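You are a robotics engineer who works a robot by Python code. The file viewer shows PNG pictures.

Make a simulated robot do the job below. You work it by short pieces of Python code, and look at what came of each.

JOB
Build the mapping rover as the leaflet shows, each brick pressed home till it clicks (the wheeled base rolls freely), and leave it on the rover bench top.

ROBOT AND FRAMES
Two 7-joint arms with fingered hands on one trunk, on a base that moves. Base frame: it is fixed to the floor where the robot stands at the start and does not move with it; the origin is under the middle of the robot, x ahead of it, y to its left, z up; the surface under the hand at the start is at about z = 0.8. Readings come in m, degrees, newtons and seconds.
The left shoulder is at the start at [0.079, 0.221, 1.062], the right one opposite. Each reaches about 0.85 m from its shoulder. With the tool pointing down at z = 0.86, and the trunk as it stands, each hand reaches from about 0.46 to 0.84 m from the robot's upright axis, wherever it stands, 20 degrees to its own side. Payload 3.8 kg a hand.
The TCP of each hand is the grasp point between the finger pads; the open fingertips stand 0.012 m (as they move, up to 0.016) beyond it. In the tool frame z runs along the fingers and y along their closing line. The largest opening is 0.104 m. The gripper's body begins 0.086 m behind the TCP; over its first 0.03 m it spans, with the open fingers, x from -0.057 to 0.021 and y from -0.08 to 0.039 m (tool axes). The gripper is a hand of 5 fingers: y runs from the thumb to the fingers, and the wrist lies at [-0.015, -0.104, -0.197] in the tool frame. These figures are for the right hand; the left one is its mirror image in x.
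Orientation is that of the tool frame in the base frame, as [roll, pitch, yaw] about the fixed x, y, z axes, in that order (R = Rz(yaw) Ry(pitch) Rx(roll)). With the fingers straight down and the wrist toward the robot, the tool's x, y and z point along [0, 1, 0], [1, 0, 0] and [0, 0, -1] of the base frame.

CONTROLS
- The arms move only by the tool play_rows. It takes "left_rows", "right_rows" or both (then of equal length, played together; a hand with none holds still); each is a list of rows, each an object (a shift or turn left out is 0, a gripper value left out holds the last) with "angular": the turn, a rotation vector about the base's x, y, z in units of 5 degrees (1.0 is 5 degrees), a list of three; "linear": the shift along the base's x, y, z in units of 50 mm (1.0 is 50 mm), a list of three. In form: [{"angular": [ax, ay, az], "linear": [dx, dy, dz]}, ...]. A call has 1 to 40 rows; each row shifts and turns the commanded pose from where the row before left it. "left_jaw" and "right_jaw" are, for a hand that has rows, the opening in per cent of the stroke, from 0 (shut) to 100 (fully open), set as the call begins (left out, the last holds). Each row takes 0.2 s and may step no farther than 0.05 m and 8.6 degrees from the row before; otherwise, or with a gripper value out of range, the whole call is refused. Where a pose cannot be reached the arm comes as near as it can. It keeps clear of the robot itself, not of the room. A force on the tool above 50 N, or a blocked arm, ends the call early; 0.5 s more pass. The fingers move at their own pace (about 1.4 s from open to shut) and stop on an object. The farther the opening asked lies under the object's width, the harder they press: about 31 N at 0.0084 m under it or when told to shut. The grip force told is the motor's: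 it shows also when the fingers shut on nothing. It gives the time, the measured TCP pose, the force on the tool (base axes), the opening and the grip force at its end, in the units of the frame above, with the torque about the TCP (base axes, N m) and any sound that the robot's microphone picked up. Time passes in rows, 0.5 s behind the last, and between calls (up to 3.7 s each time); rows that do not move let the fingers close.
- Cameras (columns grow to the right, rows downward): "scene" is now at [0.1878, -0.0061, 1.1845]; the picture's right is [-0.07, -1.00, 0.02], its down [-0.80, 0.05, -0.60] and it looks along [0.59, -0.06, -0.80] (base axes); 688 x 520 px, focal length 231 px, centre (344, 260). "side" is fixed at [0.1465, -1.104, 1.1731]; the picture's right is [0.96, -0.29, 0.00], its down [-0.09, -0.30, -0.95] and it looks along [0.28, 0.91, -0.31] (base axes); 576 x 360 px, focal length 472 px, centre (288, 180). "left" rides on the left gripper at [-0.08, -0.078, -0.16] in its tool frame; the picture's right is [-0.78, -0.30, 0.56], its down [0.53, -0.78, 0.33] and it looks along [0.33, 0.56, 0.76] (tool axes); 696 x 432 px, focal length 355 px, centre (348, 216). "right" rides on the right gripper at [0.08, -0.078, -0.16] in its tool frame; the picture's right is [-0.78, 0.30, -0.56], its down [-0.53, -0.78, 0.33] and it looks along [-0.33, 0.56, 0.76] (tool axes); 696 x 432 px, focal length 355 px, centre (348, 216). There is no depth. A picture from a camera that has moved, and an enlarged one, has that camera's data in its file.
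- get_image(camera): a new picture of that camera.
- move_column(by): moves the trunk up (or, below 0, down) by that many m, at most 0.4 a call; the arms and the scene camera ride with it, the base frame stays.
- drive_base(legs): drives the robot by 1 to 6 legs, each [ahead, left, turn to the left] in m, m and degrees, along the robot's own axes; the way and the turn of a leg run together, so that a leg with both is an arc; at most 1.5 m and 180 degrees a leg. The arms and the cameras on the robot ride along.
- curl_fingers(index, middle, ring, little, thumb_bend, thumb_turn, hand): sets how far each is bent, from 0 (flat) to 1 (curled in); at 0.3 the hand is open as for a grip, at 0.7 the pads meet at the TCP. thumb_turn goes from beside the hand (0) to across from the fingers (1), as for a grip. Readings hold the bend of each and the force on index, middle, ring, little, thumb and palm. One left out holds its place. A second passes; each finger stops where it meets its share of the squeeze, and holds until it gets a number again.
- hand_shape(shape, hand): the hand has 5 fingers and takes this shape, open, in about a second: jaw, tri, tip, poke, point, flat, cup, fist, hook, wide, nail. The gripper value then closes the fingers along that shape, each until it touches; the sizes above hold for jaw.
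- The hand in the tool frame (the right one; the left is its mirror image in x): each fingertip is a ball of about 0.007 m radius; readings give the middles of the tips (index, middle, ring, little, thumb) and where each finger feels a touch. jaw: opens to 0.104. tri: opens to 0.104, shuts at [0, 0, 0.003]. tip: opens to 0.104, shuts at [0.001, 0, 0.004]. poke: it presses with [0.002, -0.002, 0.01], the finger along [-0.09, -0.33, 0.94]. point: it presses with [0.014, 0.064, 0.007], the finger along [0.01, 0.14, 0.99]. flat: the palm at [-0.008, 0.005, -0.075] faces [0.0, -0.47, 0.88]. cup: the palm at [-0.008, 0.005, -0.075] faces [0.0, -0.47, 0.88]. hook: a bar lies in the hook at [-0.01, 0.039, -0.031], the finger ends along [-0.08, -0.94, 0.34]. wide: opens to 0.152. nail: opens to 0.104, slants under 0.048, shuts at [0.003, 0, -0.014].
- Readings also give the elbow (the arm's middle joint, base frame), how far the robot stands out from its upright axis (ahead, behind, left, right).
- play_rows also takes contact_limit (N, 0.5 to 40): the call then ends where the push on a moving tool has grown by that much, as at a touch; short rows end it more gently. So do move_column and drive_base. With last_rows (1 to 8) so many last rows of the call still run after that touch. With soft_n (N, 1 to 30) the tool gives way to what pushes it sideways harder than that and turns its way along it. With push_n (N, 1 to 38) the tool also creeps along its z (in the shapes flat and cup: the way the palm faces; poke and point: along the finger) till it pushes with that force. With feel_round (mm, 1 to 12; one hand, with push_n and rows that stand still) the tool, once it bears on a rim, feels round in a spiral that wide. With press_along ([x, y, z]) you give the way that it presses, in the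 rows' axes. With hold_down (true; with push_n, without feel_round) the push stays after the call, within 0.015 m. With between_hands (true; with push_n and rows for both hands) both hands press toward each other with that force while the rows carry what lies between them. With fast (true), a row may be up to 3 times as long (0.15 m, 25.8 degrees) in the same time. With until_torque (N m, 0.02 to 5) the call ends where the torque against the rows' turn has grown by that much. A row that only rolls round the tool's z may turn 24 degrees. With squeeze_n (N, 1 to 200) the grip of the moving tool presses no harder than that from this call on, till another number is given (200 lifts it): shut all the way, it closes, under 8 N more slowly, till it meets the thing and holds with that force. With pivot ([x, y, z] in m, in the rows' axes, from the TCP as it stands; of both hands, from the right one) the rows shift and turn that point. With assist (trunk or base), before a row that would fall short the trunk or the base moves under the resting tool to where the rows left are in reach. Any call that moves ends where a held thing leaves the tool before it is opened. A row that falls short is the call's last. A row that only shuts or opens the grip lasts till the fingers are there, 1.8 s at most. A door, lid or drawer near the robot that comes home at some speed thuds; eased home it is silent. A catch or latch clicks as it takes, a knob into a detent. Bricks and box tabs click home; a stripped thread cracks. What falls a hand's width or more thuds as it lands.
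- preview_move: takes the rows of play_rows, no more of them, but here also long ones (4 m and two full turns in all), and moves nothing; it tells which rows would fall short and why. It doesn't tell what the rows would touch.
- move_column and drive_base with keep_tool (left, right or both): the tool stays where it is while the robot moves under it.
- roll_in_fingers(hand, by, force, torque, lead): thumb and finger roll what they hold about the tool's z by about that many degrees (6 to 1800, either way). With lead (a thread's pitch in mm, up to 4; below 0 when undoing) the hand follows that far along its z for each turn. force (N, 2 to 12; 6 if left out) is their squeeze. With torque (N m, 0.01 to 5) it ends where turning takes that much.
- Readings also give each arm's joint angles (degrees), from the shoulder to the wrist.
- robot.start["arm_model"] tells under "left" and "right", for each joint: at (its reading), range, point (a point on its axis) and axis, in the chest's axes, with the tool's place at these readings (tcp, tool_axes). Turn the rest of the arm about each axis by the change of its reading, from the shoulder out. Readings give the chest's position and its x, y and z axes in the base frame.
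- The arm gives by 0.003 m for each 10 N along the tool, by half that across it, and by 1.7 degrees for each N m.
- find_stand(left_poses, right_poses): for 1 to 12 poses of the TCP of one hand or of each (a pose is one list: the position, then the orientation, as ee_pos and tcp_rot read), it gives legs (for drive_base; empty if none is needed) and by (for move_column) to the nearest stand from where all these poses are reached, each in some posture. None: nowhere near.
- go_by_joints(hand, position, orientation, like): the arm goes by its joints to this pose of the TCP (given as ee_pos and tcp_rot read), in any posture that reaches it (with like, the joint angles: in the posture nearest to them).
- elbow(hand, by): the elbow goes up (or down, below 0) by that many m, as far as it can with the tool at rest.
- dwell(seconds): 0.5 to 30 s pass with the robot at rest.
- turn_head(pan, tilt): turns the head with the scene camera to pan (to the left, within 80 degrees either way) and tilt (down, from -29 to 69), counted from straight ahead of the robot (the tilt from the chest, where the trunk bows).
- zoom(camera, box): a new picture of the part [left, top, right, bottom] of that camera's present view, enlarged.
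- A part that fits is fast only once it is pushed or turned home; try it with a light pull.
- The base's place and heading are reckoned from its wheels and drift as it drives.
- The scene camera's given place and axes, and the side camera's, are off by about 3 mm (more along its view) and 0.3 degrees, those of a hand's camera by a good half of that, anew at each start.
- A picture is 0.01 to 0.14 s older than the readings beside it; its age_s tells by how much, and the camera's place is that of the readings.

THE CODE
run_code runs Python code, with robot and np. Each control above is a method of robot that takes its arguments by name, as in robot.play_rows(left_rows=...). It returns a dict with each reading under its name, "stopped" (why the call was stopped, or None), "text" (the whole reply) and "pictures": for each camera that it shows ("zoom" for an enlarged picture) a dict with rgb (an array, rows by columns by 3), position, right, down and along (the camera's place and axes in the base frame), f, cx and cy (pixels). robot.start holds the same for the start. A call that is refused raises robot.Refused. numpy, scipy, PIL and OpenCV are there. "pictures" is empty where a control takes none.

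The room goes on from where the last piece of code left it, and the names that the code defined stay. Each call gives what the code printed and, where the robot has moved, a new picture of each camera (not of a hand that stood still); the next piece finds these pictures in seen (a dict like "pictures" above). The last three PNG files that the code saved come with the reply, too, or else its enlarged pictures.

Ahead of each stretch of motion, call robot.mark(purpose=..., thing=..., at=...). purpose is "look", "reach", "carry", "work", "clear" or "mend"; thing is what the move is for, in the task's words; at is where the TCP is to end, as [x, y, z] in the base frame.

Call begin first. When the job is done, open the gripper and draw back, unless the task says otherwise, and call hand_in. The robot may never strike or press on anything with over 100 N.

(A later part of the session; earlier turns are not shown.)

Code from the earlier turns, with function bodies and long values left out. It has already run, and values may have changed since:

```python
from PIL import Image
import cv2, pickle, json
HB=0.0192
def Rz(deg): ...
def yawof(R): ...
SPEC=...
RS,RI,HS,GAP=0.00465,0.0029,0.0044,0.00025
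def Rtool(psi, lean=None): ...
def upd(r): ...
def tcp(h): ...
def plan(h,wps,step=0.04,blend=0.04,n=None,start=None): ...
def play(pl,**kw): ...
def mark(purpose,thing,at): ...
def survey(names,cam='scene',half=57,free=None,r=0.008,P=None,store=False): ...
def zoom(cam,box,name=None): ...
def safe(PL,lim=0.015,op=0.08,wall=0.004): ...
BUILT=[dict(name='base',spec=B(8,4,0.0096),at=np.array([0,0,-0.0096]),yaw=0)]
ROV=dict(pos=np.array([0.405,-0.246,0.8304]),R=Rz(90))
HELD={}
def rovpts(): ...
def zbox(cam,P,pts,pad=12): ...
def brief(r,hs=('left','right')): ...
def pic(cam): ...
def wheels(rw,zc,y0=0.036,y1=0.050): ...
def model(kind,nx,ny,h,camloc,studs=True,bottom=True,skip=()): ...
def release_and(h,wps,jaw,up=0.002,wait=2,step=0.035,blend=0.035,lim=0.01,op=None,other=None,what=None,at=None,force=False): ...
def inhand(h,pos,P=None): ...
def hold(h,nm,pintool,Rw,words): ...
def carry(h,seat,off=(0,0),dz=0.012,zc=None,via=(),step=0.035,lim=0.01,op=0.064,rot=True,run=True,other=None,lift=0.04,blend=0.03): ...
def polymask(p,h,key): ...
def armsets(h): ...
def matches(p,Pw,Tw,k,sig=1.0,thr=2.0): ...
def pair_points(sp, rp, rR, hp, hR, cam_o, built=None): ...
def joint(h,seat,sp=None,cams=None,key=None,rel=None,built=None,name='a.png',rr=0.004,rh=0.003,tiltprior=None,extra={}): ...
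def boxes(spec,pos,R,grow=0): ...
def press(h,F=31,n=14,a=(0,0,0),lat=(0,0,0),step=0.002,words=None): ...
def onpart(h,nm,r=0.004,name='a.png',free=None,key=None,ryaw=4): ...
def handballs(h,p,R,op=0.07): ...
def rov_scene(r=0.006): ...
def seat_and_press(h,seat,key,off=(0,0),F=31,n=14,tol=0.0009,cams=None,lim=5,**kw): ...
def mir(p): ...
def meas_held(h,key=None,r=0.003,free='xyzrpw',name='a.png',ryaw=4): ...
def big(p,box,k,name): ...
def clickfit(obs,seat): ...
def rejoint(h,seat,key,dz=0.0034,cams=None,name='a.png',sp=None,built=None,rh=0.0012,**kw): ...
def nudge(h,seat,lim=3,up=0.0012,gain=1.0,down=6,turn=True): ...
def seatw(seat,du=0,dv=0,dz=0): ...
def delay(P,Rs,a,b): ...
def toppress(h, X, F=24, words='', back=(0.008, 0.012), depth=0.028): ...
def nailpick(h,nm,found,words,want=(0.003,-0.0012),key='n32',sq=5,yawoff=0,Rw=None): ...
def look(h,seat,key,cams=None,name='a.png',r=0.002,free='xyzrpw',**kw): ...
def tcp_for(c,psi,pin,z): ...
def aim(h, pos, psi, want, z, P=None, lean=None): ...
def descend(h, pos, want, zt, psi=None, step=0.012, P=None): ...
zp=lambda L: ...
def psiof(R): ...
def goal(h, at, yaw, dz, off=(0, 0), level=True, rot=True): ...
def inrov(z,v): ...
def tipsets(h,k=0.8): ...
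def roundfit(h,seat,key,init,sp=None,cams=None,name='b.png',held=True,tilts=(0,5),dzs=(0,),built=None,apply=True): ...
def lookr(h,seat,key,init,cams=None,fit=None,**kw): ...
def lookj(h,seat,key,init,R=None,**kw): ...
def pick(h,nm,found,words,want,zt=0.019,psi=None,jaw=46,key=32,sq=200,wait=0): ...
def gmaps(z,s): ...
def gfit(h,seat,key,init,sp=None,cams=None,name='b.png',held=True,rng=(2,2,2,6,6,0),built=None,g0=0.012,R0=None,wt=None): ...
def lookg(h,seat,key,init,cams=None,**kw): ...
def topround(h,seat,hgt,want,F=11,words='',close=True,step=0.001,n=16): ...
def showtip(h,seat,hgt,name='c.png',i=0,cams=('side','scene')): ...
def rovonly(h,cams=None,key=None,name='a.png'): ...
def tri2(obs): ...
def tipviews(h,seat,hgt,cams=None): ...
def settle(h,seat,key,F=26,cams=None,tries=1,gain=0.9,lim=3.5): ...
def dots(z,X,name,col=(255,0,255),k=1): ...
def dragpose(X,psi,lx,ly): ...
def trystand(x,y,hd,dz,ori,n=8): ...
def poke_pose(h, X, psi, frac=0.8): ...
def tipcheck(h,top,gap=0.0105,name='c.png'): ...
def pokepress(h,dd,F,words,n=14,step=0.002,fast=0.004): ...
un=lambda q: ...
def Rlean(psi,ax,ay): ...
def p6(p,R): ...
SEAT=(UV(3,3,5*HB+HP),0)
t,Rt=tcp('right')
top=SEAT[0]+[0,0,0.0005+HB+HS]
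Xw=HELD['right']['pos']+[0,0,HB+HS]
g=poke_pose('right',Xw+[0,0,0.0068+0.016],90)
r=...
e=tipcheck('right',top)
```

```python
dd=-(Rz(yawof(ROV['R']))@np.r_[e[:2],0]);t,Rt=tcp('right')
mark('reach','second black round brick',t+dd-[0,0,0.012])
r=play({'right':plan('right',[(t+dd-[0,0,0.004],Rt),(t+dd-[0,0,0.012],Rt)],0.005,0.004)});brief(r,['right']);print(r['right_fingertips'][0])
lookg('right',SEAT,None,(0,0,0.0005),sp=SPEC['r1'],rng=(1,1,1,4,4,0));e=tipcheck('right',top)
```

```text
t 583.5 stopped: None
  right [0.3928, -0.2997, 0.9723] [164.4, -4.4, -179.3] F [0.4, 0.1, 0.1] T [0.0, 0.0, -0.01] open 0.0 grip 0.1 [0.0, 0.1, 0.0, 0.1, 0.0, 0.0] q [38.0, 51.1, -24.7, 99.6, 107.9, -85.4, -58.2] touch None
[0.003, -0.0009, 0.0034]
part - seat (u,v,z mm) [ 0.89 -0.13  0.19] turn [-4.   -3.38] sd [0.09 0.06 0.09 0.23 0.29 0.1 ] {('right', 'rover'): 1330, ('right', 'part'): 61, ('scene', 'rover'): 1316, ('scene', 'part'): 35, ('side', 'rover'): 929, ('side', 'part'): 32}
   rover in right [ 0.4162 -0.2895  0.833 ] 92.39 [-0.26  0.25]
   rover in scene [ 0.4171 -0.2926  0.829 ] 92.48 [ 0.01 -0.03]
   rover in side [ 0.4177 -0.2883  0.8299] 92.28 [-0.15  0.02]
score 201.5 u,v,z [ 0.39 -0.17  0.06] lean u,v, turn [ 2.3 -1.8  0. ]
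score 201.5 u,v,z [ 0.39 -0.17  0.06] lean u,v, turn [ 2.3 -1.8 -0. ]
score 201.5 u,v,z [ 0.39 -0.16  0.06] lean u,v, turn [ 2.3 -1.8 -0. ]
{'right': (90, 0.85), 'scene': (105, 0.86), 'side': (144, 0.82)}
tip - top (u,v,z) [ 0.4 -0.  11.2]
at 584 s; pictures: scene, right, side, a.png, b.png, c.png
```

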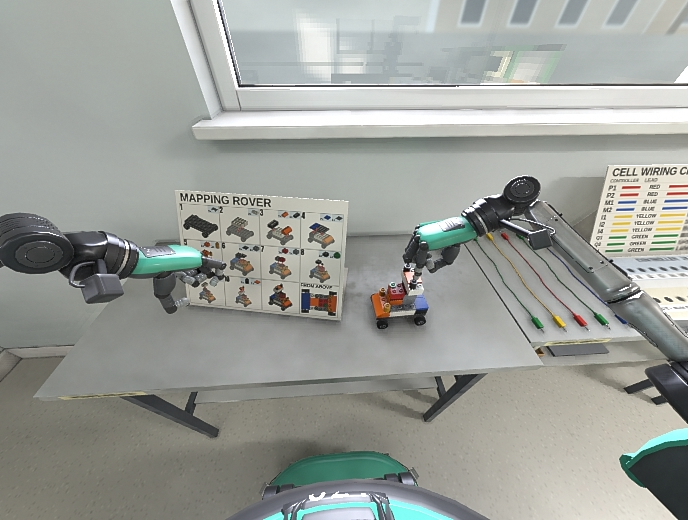

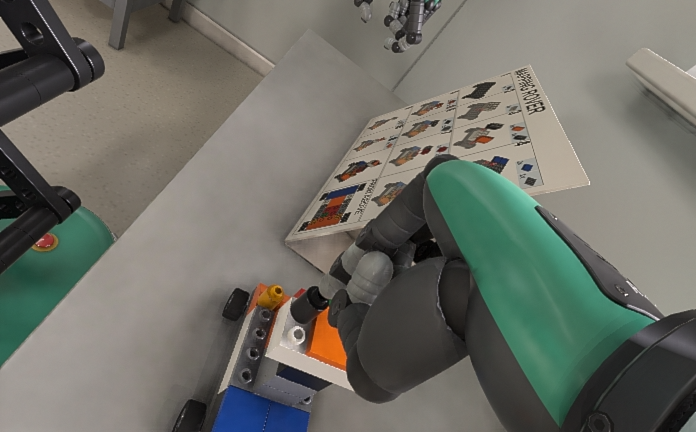

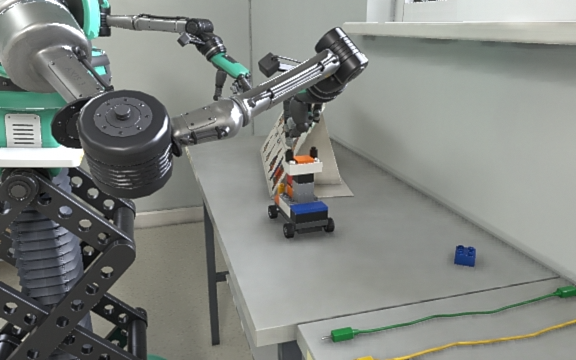

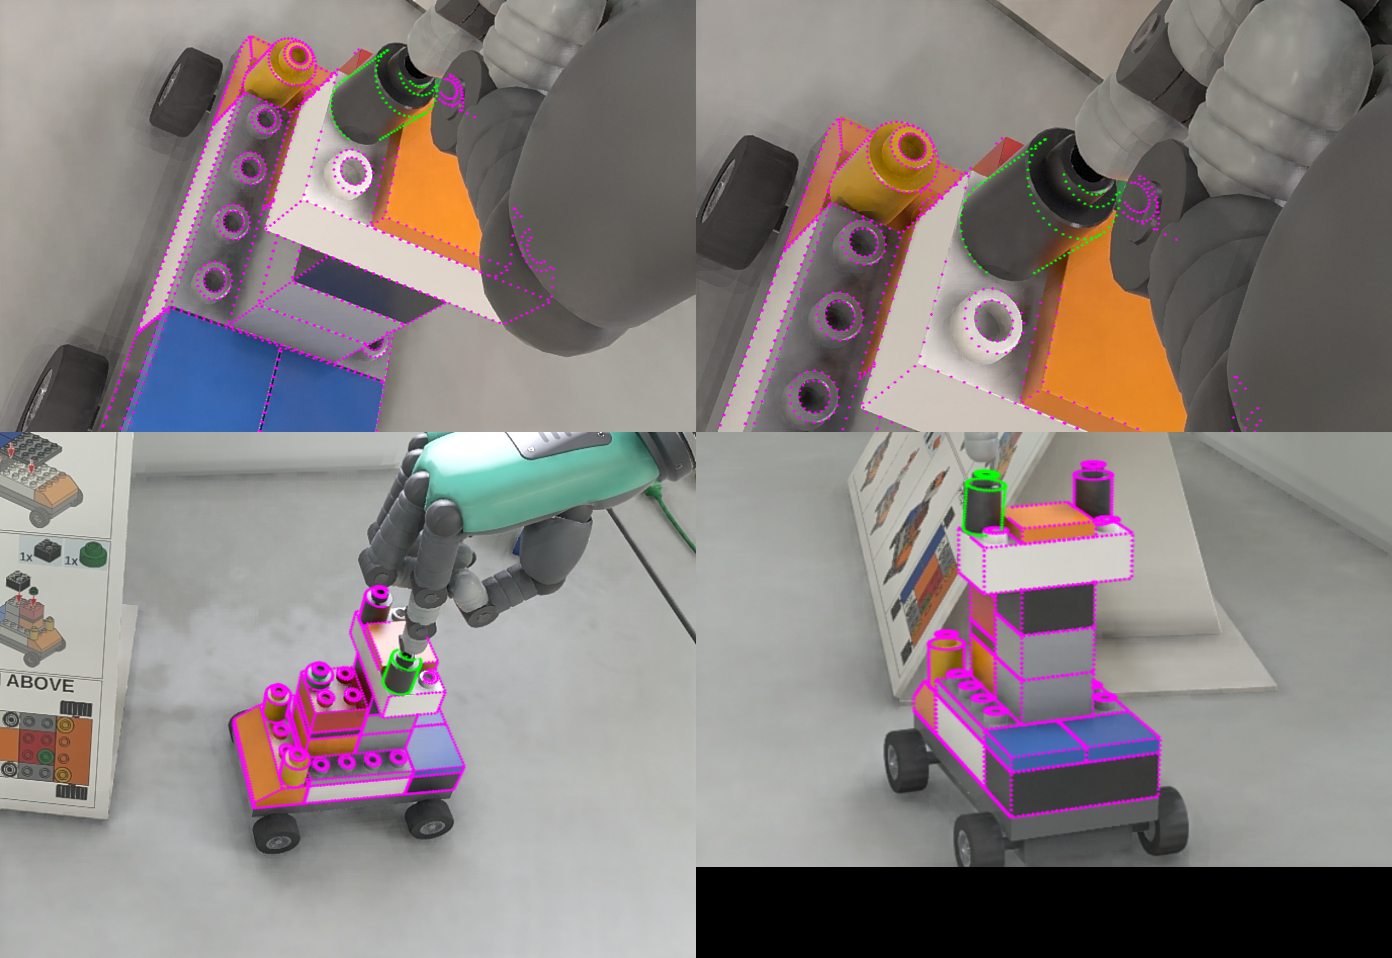

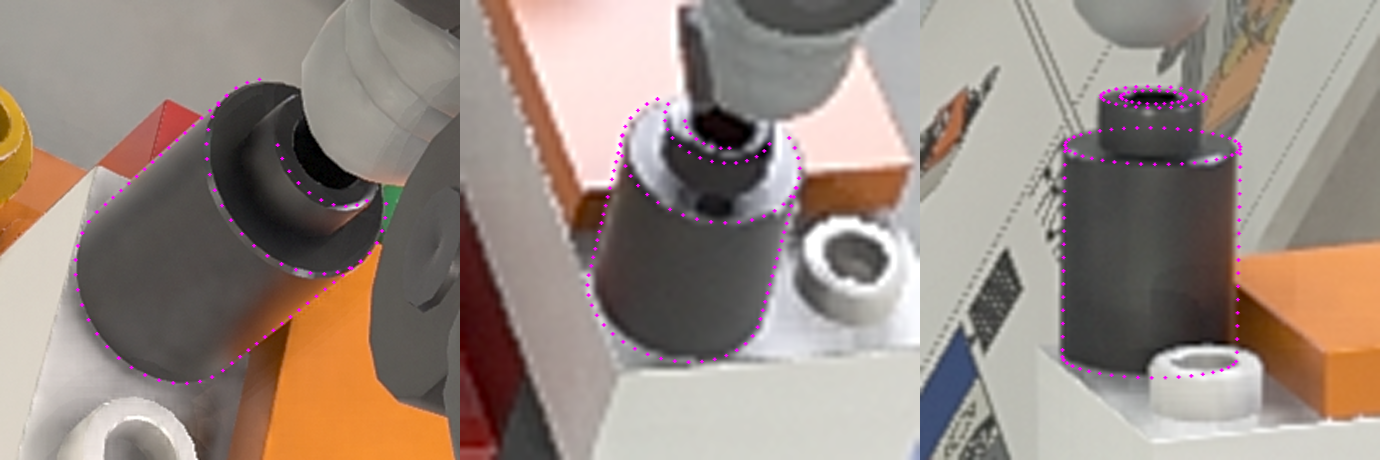

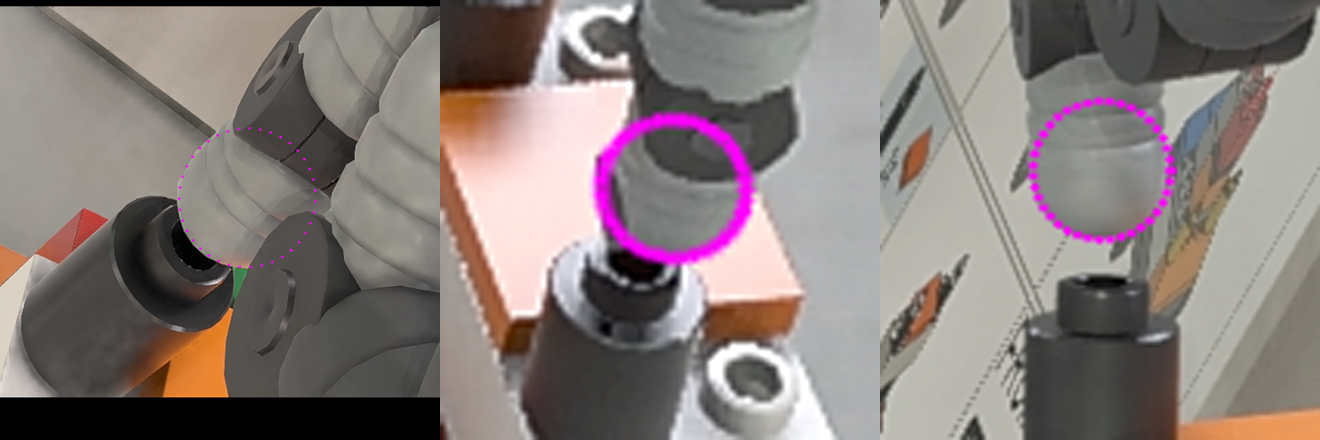

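```python
r=pokepress('right',np.zeros(3),16,'second black round brick',n=12,step=0.0015)
rov_scene();lookg('right',SEAT,None,(0,0,0.0003),sp=SPEC['r1'],rng=(1,1,1,4,4,0))
```

```text
t 586.3 stopped: stopped in row 11 (right hand): the force on the tool changed by as much as was asked; the commanded pose now lies on the row's line, as far along as the tool got
  right [0.3936, -0.2996, 0.9653] [163.9, -4.0, -179.3] F [-0.3, -0.8, 1.9] T [-0.02, 0.01, 0.01] open 0.0 grip 0.0 [2.7, 0.0, 0.1, 0.0, 0.0, 0.2] q [36.9, 50.9, -24.4, 99.4, 107.8, -84.8, -59.4] touch [[0.0026, -0.0011, 0.008], None, None, None, None]
  + heard : click
[0.0016, 0.0004, 0.0036]
rover/scene [ 0.4165 -0.2918  0.83  ] yaw 92.51 tilt [0. 0.] inl 0.58 1710 sd [0.04 0.03 0.06]
part - seat (u,v,z mm) [ 0.15 -0.01  0.19] turn [0.42 0.36] sd [0.07 0.05 0.08 0.2  0.2  0.1 ] {('right', 'rover'): 1269, ('right', 'part'): 94, ('scene', 'rover'): 1266, ('scene', 'part'): 51, ('side', 'rover'): 875, ('side', 'part'): 36}
   rover in right [ 0.4158 -0.2889  0.8313] 92.49 [-0.32  0.36]
   rover in scene [ 0.4173 -0.2913  0.8288] 92.53 [-0.07 -0.06]
   rover in side [ 0.4176 -0.2872  0.8301] 92.26 [-0.29  0.01]
score 172.3 u,v,z [ 0.3  -0.11 -0.1 ] lean u,v, turn [ 0.4  0.6 -0. ]
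score 172.3 u,v,z [ 0.31 -0.11 -0.1 ] lean u,v, turn [ 0.3  0.6 -0. ]
score 172.3 u,v,z [ 0.3  -0.11 -0.09] lean u,v, turn [ 0.3  0.6 -0. ]
{'right': (78, 0.82), 'scene': (77, 0.88), 'side': (144, 0.78)}
at 586 s; pictures: scene, right, side, a.png, b.png
```

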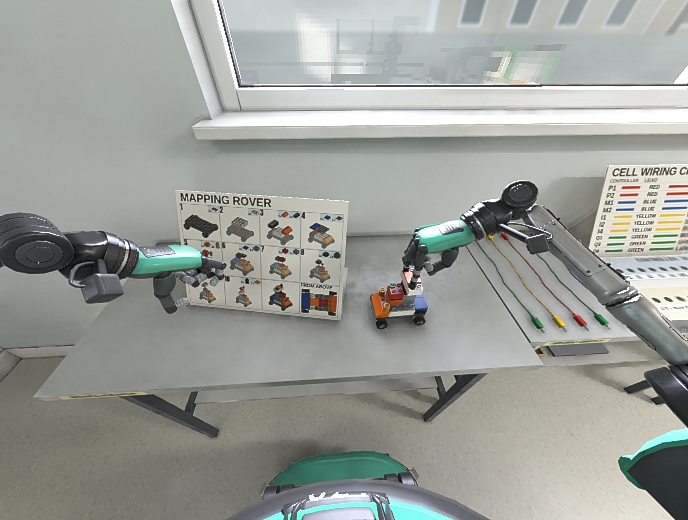

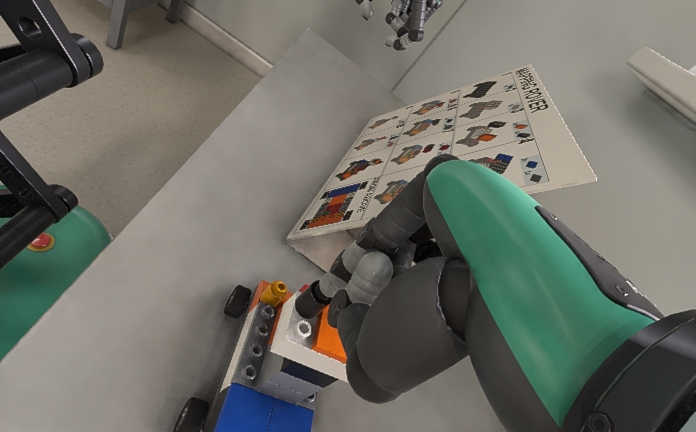

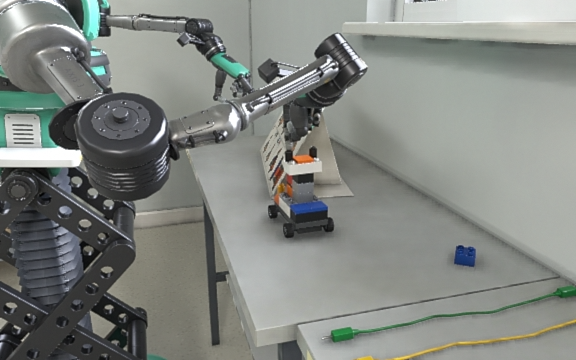

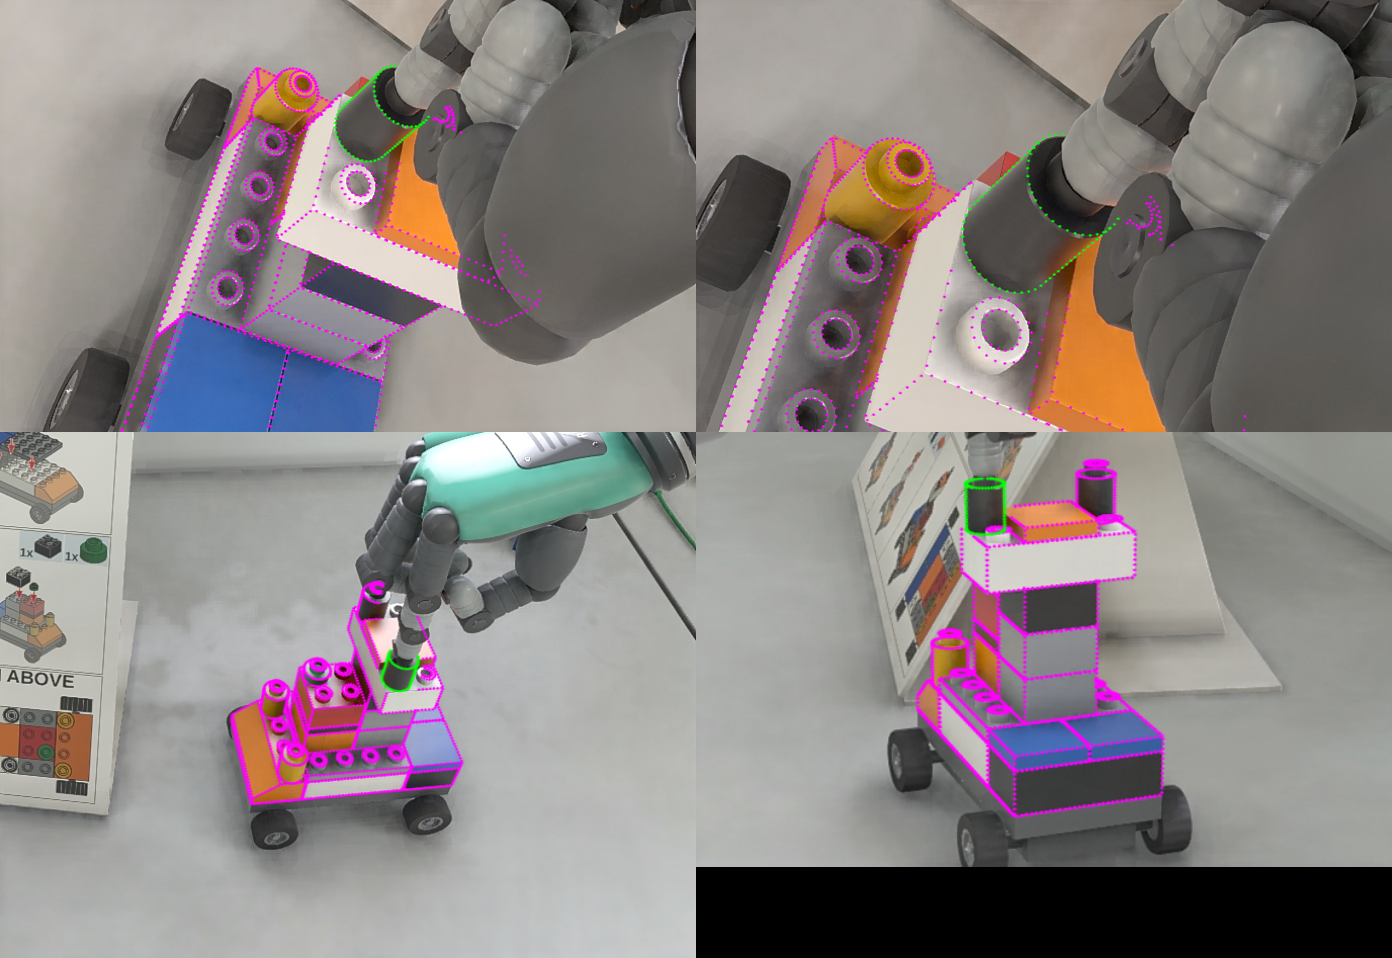

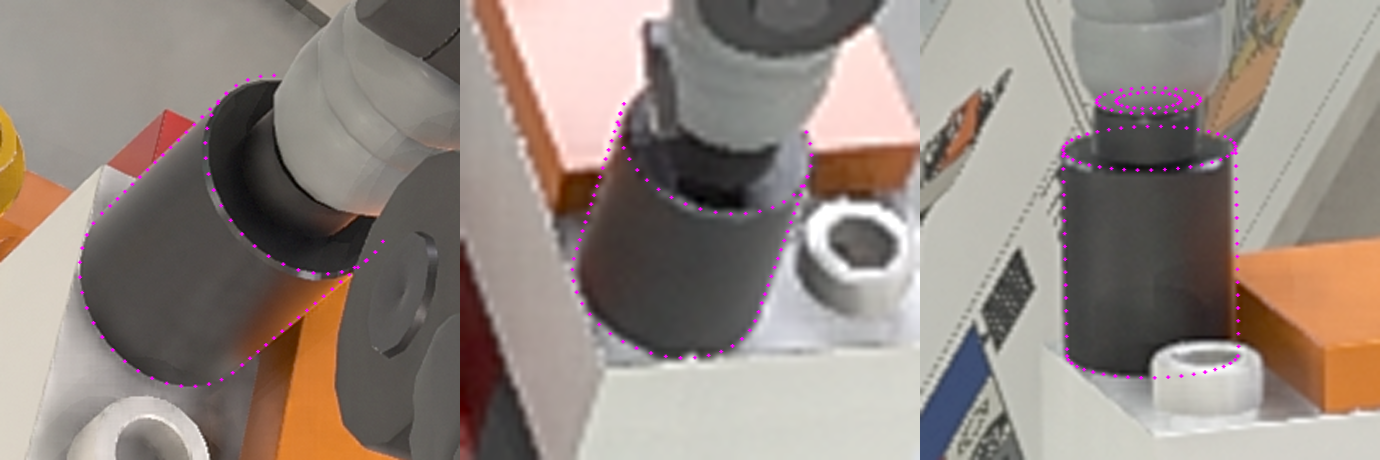

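```python
BUILT.append(dict(name='blackr2',spec=SPEC['r1'],at=SEAT[0].copy(),yaw=0))
t,Rt=tcp('right');END=(np.array([0.40,-0.50,1.0]),Rtool(45))
PL={'right':plan('right',[(t+[0,0,0.045],Rt),END],0.04,0.025)}
if safe(PL,op=0.1):
    mark('clear','mapping rover',END[0]);r=play(PL);brief(r,['right'])
    r=upd(robot.hand_shape(shape='jaw',hand='right'));brief(r)
    z=rov_scene();Image.fromarray(cv2.resize(zbox('scene',pic('scene'),rovpts(),4)['rgb'],None,fx=1.6,fy=1.6,interpolation=cv2.INTER_CUBIC)).save('a.png')
    Image.fromarray(cv2.resize(zbox('side',pic('side'),rovpts(),4)['rgb'],None,fx=1.8,fy=1.8,interpolation=cv2.INTER_CUBIC)).save('b.png')
    Image.fromarray(cv2.resize(zoom('scene',[172,185,356,325])['rgb'],None,fx=2,fy=2,interpolation=cv2.INTER_CUBIC)).save('c.png')
```

```text
right rows 10 leaf (0.111, 1, 0) wall (0.283, 13) sill 0.215 ikerr 0.0001 q [ -5.  79.  18. 106. 101. -69. -34.]
hand gap 0.323
['every row is in reach']
SAFE
t 589.0 stopped: None
  right [0.3999, -0.5029, 0.9991] [-179.6, -0.5, 134.7] F [-0.3, -0.5, 0.1] T [-0.01, 0.0, -0.03] open 0.0 grip 0.0 [0.0, 0.0, 0.0, 0.0, 0.1, 0.0] q [-3.0, 77.5, 16.6, 106.1, 100.0, -70.2, -33.2] touch None
t 590.0 stopped: None
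  left [0.3679, 0.1305, 0.969] [-179.7, 0.0, 50.2] F [0.9, 0.7, 0.0] T [-0.03, 0.02, -0.01] open 0.0426 grip 0.0 [0.0, 0.0, 0.0, 0.0, 0.0, 0.1] q [73.9, 88.6, -74.2, 127.8, 87.1, -49.3, -1.3] touch None
  right [0.3995, -0.5009, 0.9983] [-179.4, -0.5, 134.7] F [-0.1, 0.3, 0.6] T [0.0, -0.02, 0.05] open 0.0952 grip 0.0 [0.0, 0.0, 0.0, 0.1, 0.0, 0.0] q [-3.1, 77.4, 16.7, 106.2, 99.9, -70.2, -33.2] touch None
rover/scene [ 0.4163 -0.2925  0.83  ] yaw 92.40 tilt [0. 0.] inl 0.61 1916 sd [0.04 0.03 0.06]
at 592 s; pictures: scene, right, side, a.png, b.png, c.png
```

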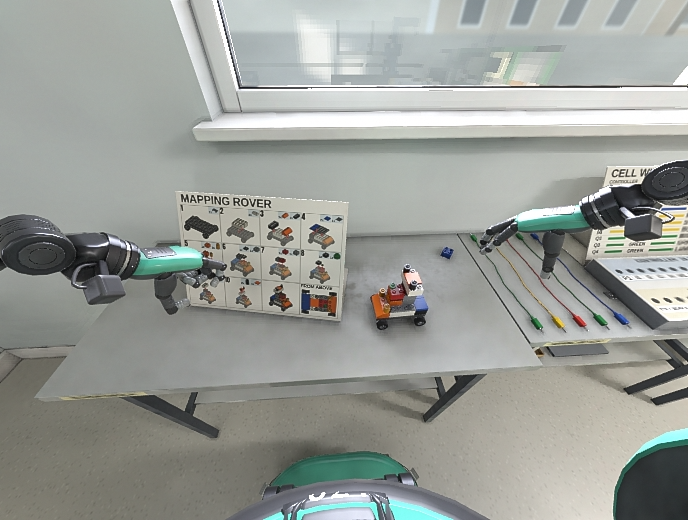

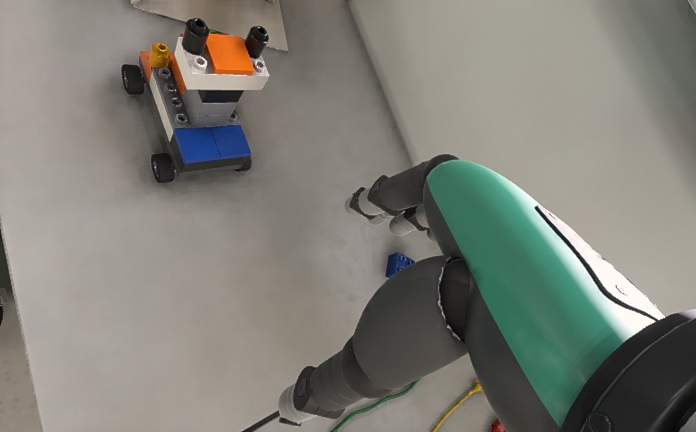

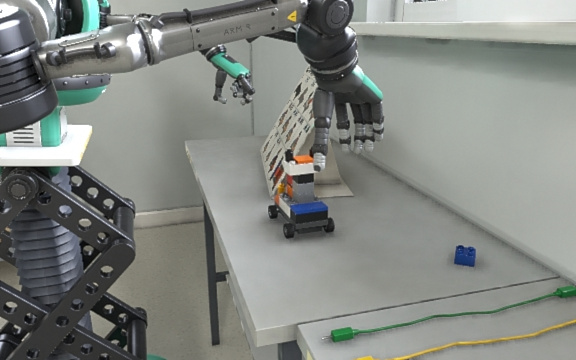

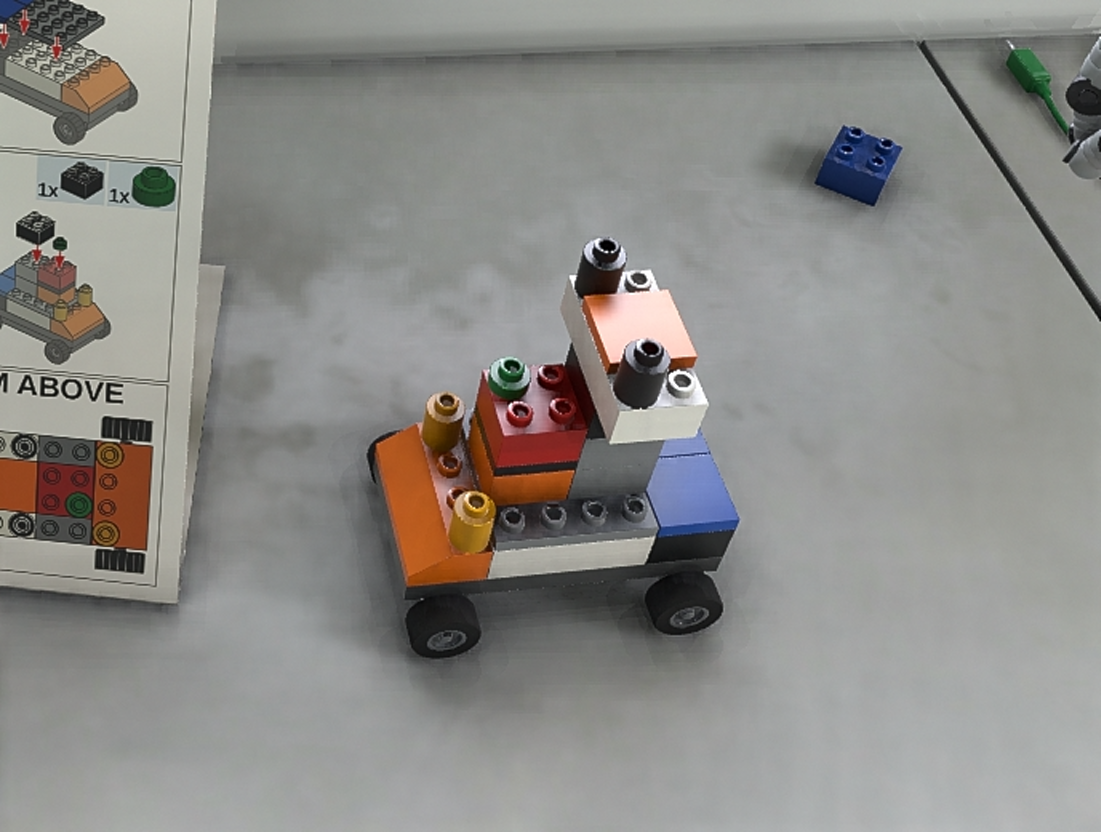

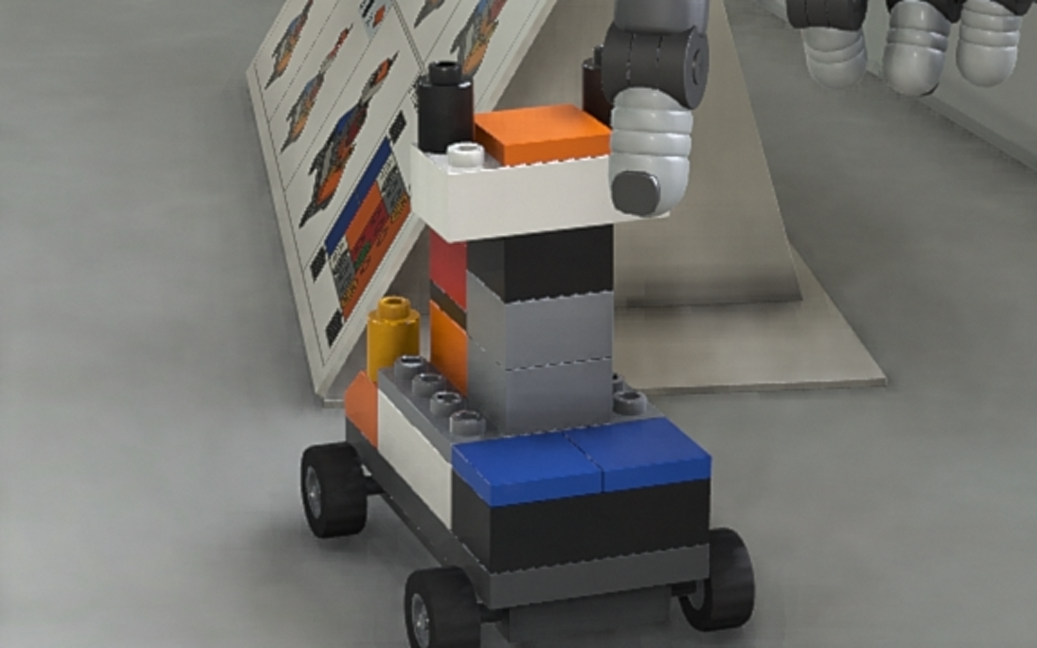

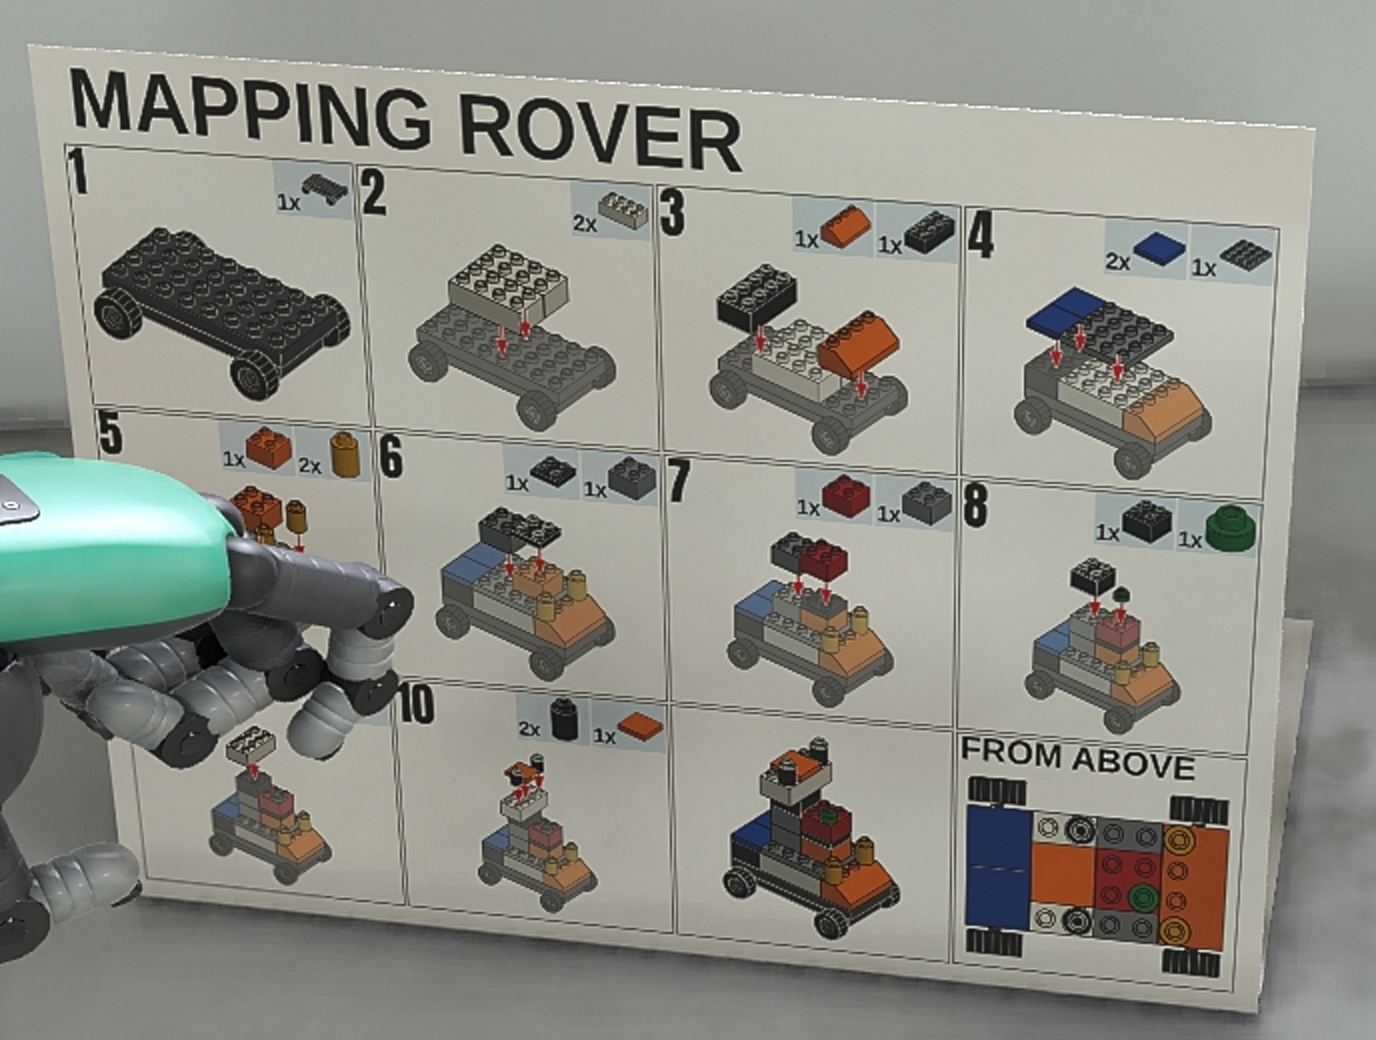

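```python
import io,contextlib
for nm in['amber1','amber2','green','blackr1','blackr2','otile','whiteC','btile1','btile2']:
    b=[x for x in BUILT if x['name']==nm][0];rest=[x for x in BUILT if x['name']!=nm];s=(b['at'],b['yaw'])
    with contextlib.redirect_stdout(io.StringIO()):
        try:
            d,tr=joint('right',s,sp=b['spec'],rel=(b['at'].copy(),Rz(b['yaw'])),built=rest,rh=0,name='a.png',tiltprior=(Rz(b['yaw']),0.5))
        except Exception as ex: d=None
    print(nm,None if d is None else (d*1000).round(2))
o_=survey(['blue'],r=0.004)
Image.fromarray(cv2.resize(zbox('right',pic('right'),rovpts(),4)['rgb'],None,fx=1.6,fy=1.6,interpolation=cv2.INTER_CUBIC)).save('b.png')
```

```text
amber1 None
amber2 [-0.19  0.19 -0.09]
green None
blackr1 [-0.19  0.1   0.06]
blackr2 [ 0.1   0.08 -0.37]
otile [ 0.07 -0.01  0.17]
whiteC [ 0.08 -0.06  0.3 ]
btile1 [ 0.34 -0.05 -0.36]
btile2 [ 0.05 -0.11 -0.21]
scene blue [ 0.6294 -0.514   0.7995] d mm [-0.7 -0.2  0. ] yaw -37.5 0.4 0.61
at 613 s; pictures: a.png, b.png
```

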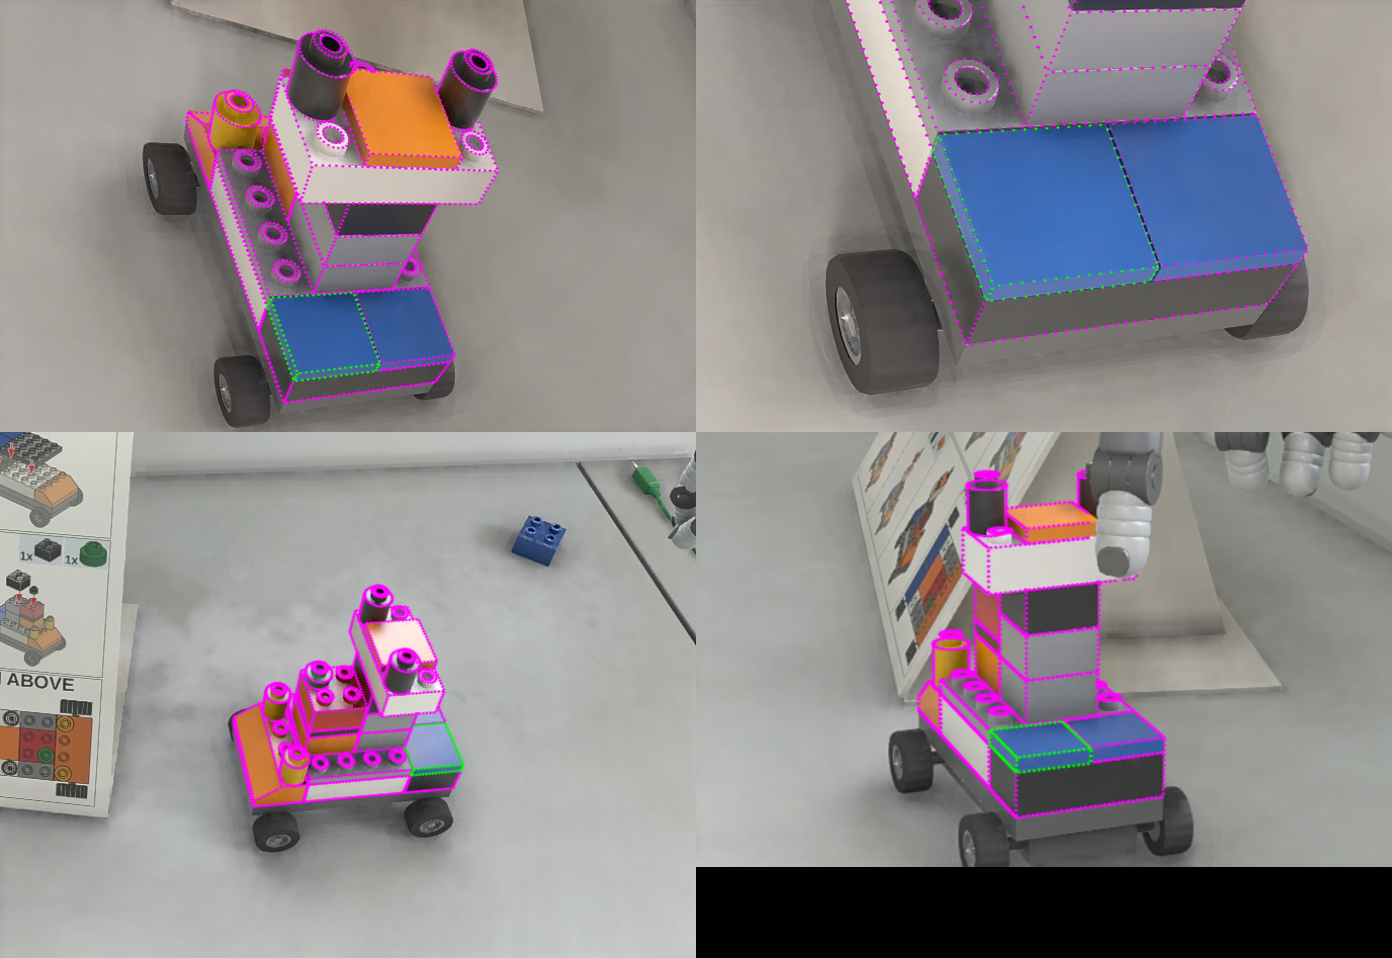

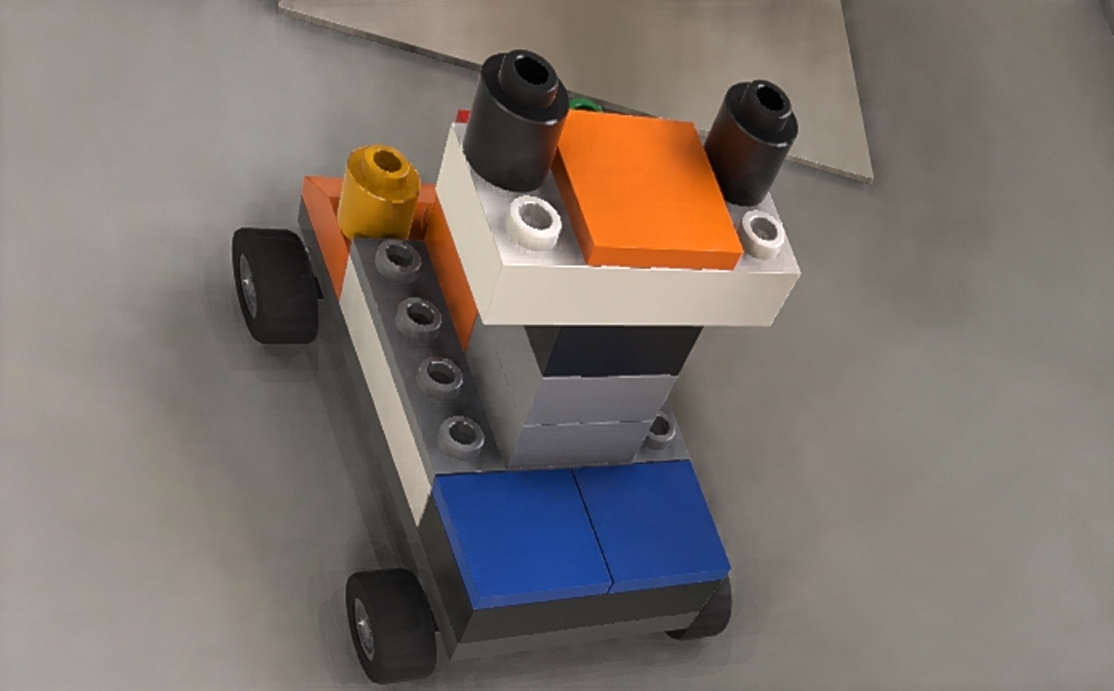

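Request:
hand_in()

```text
Handed in.
```

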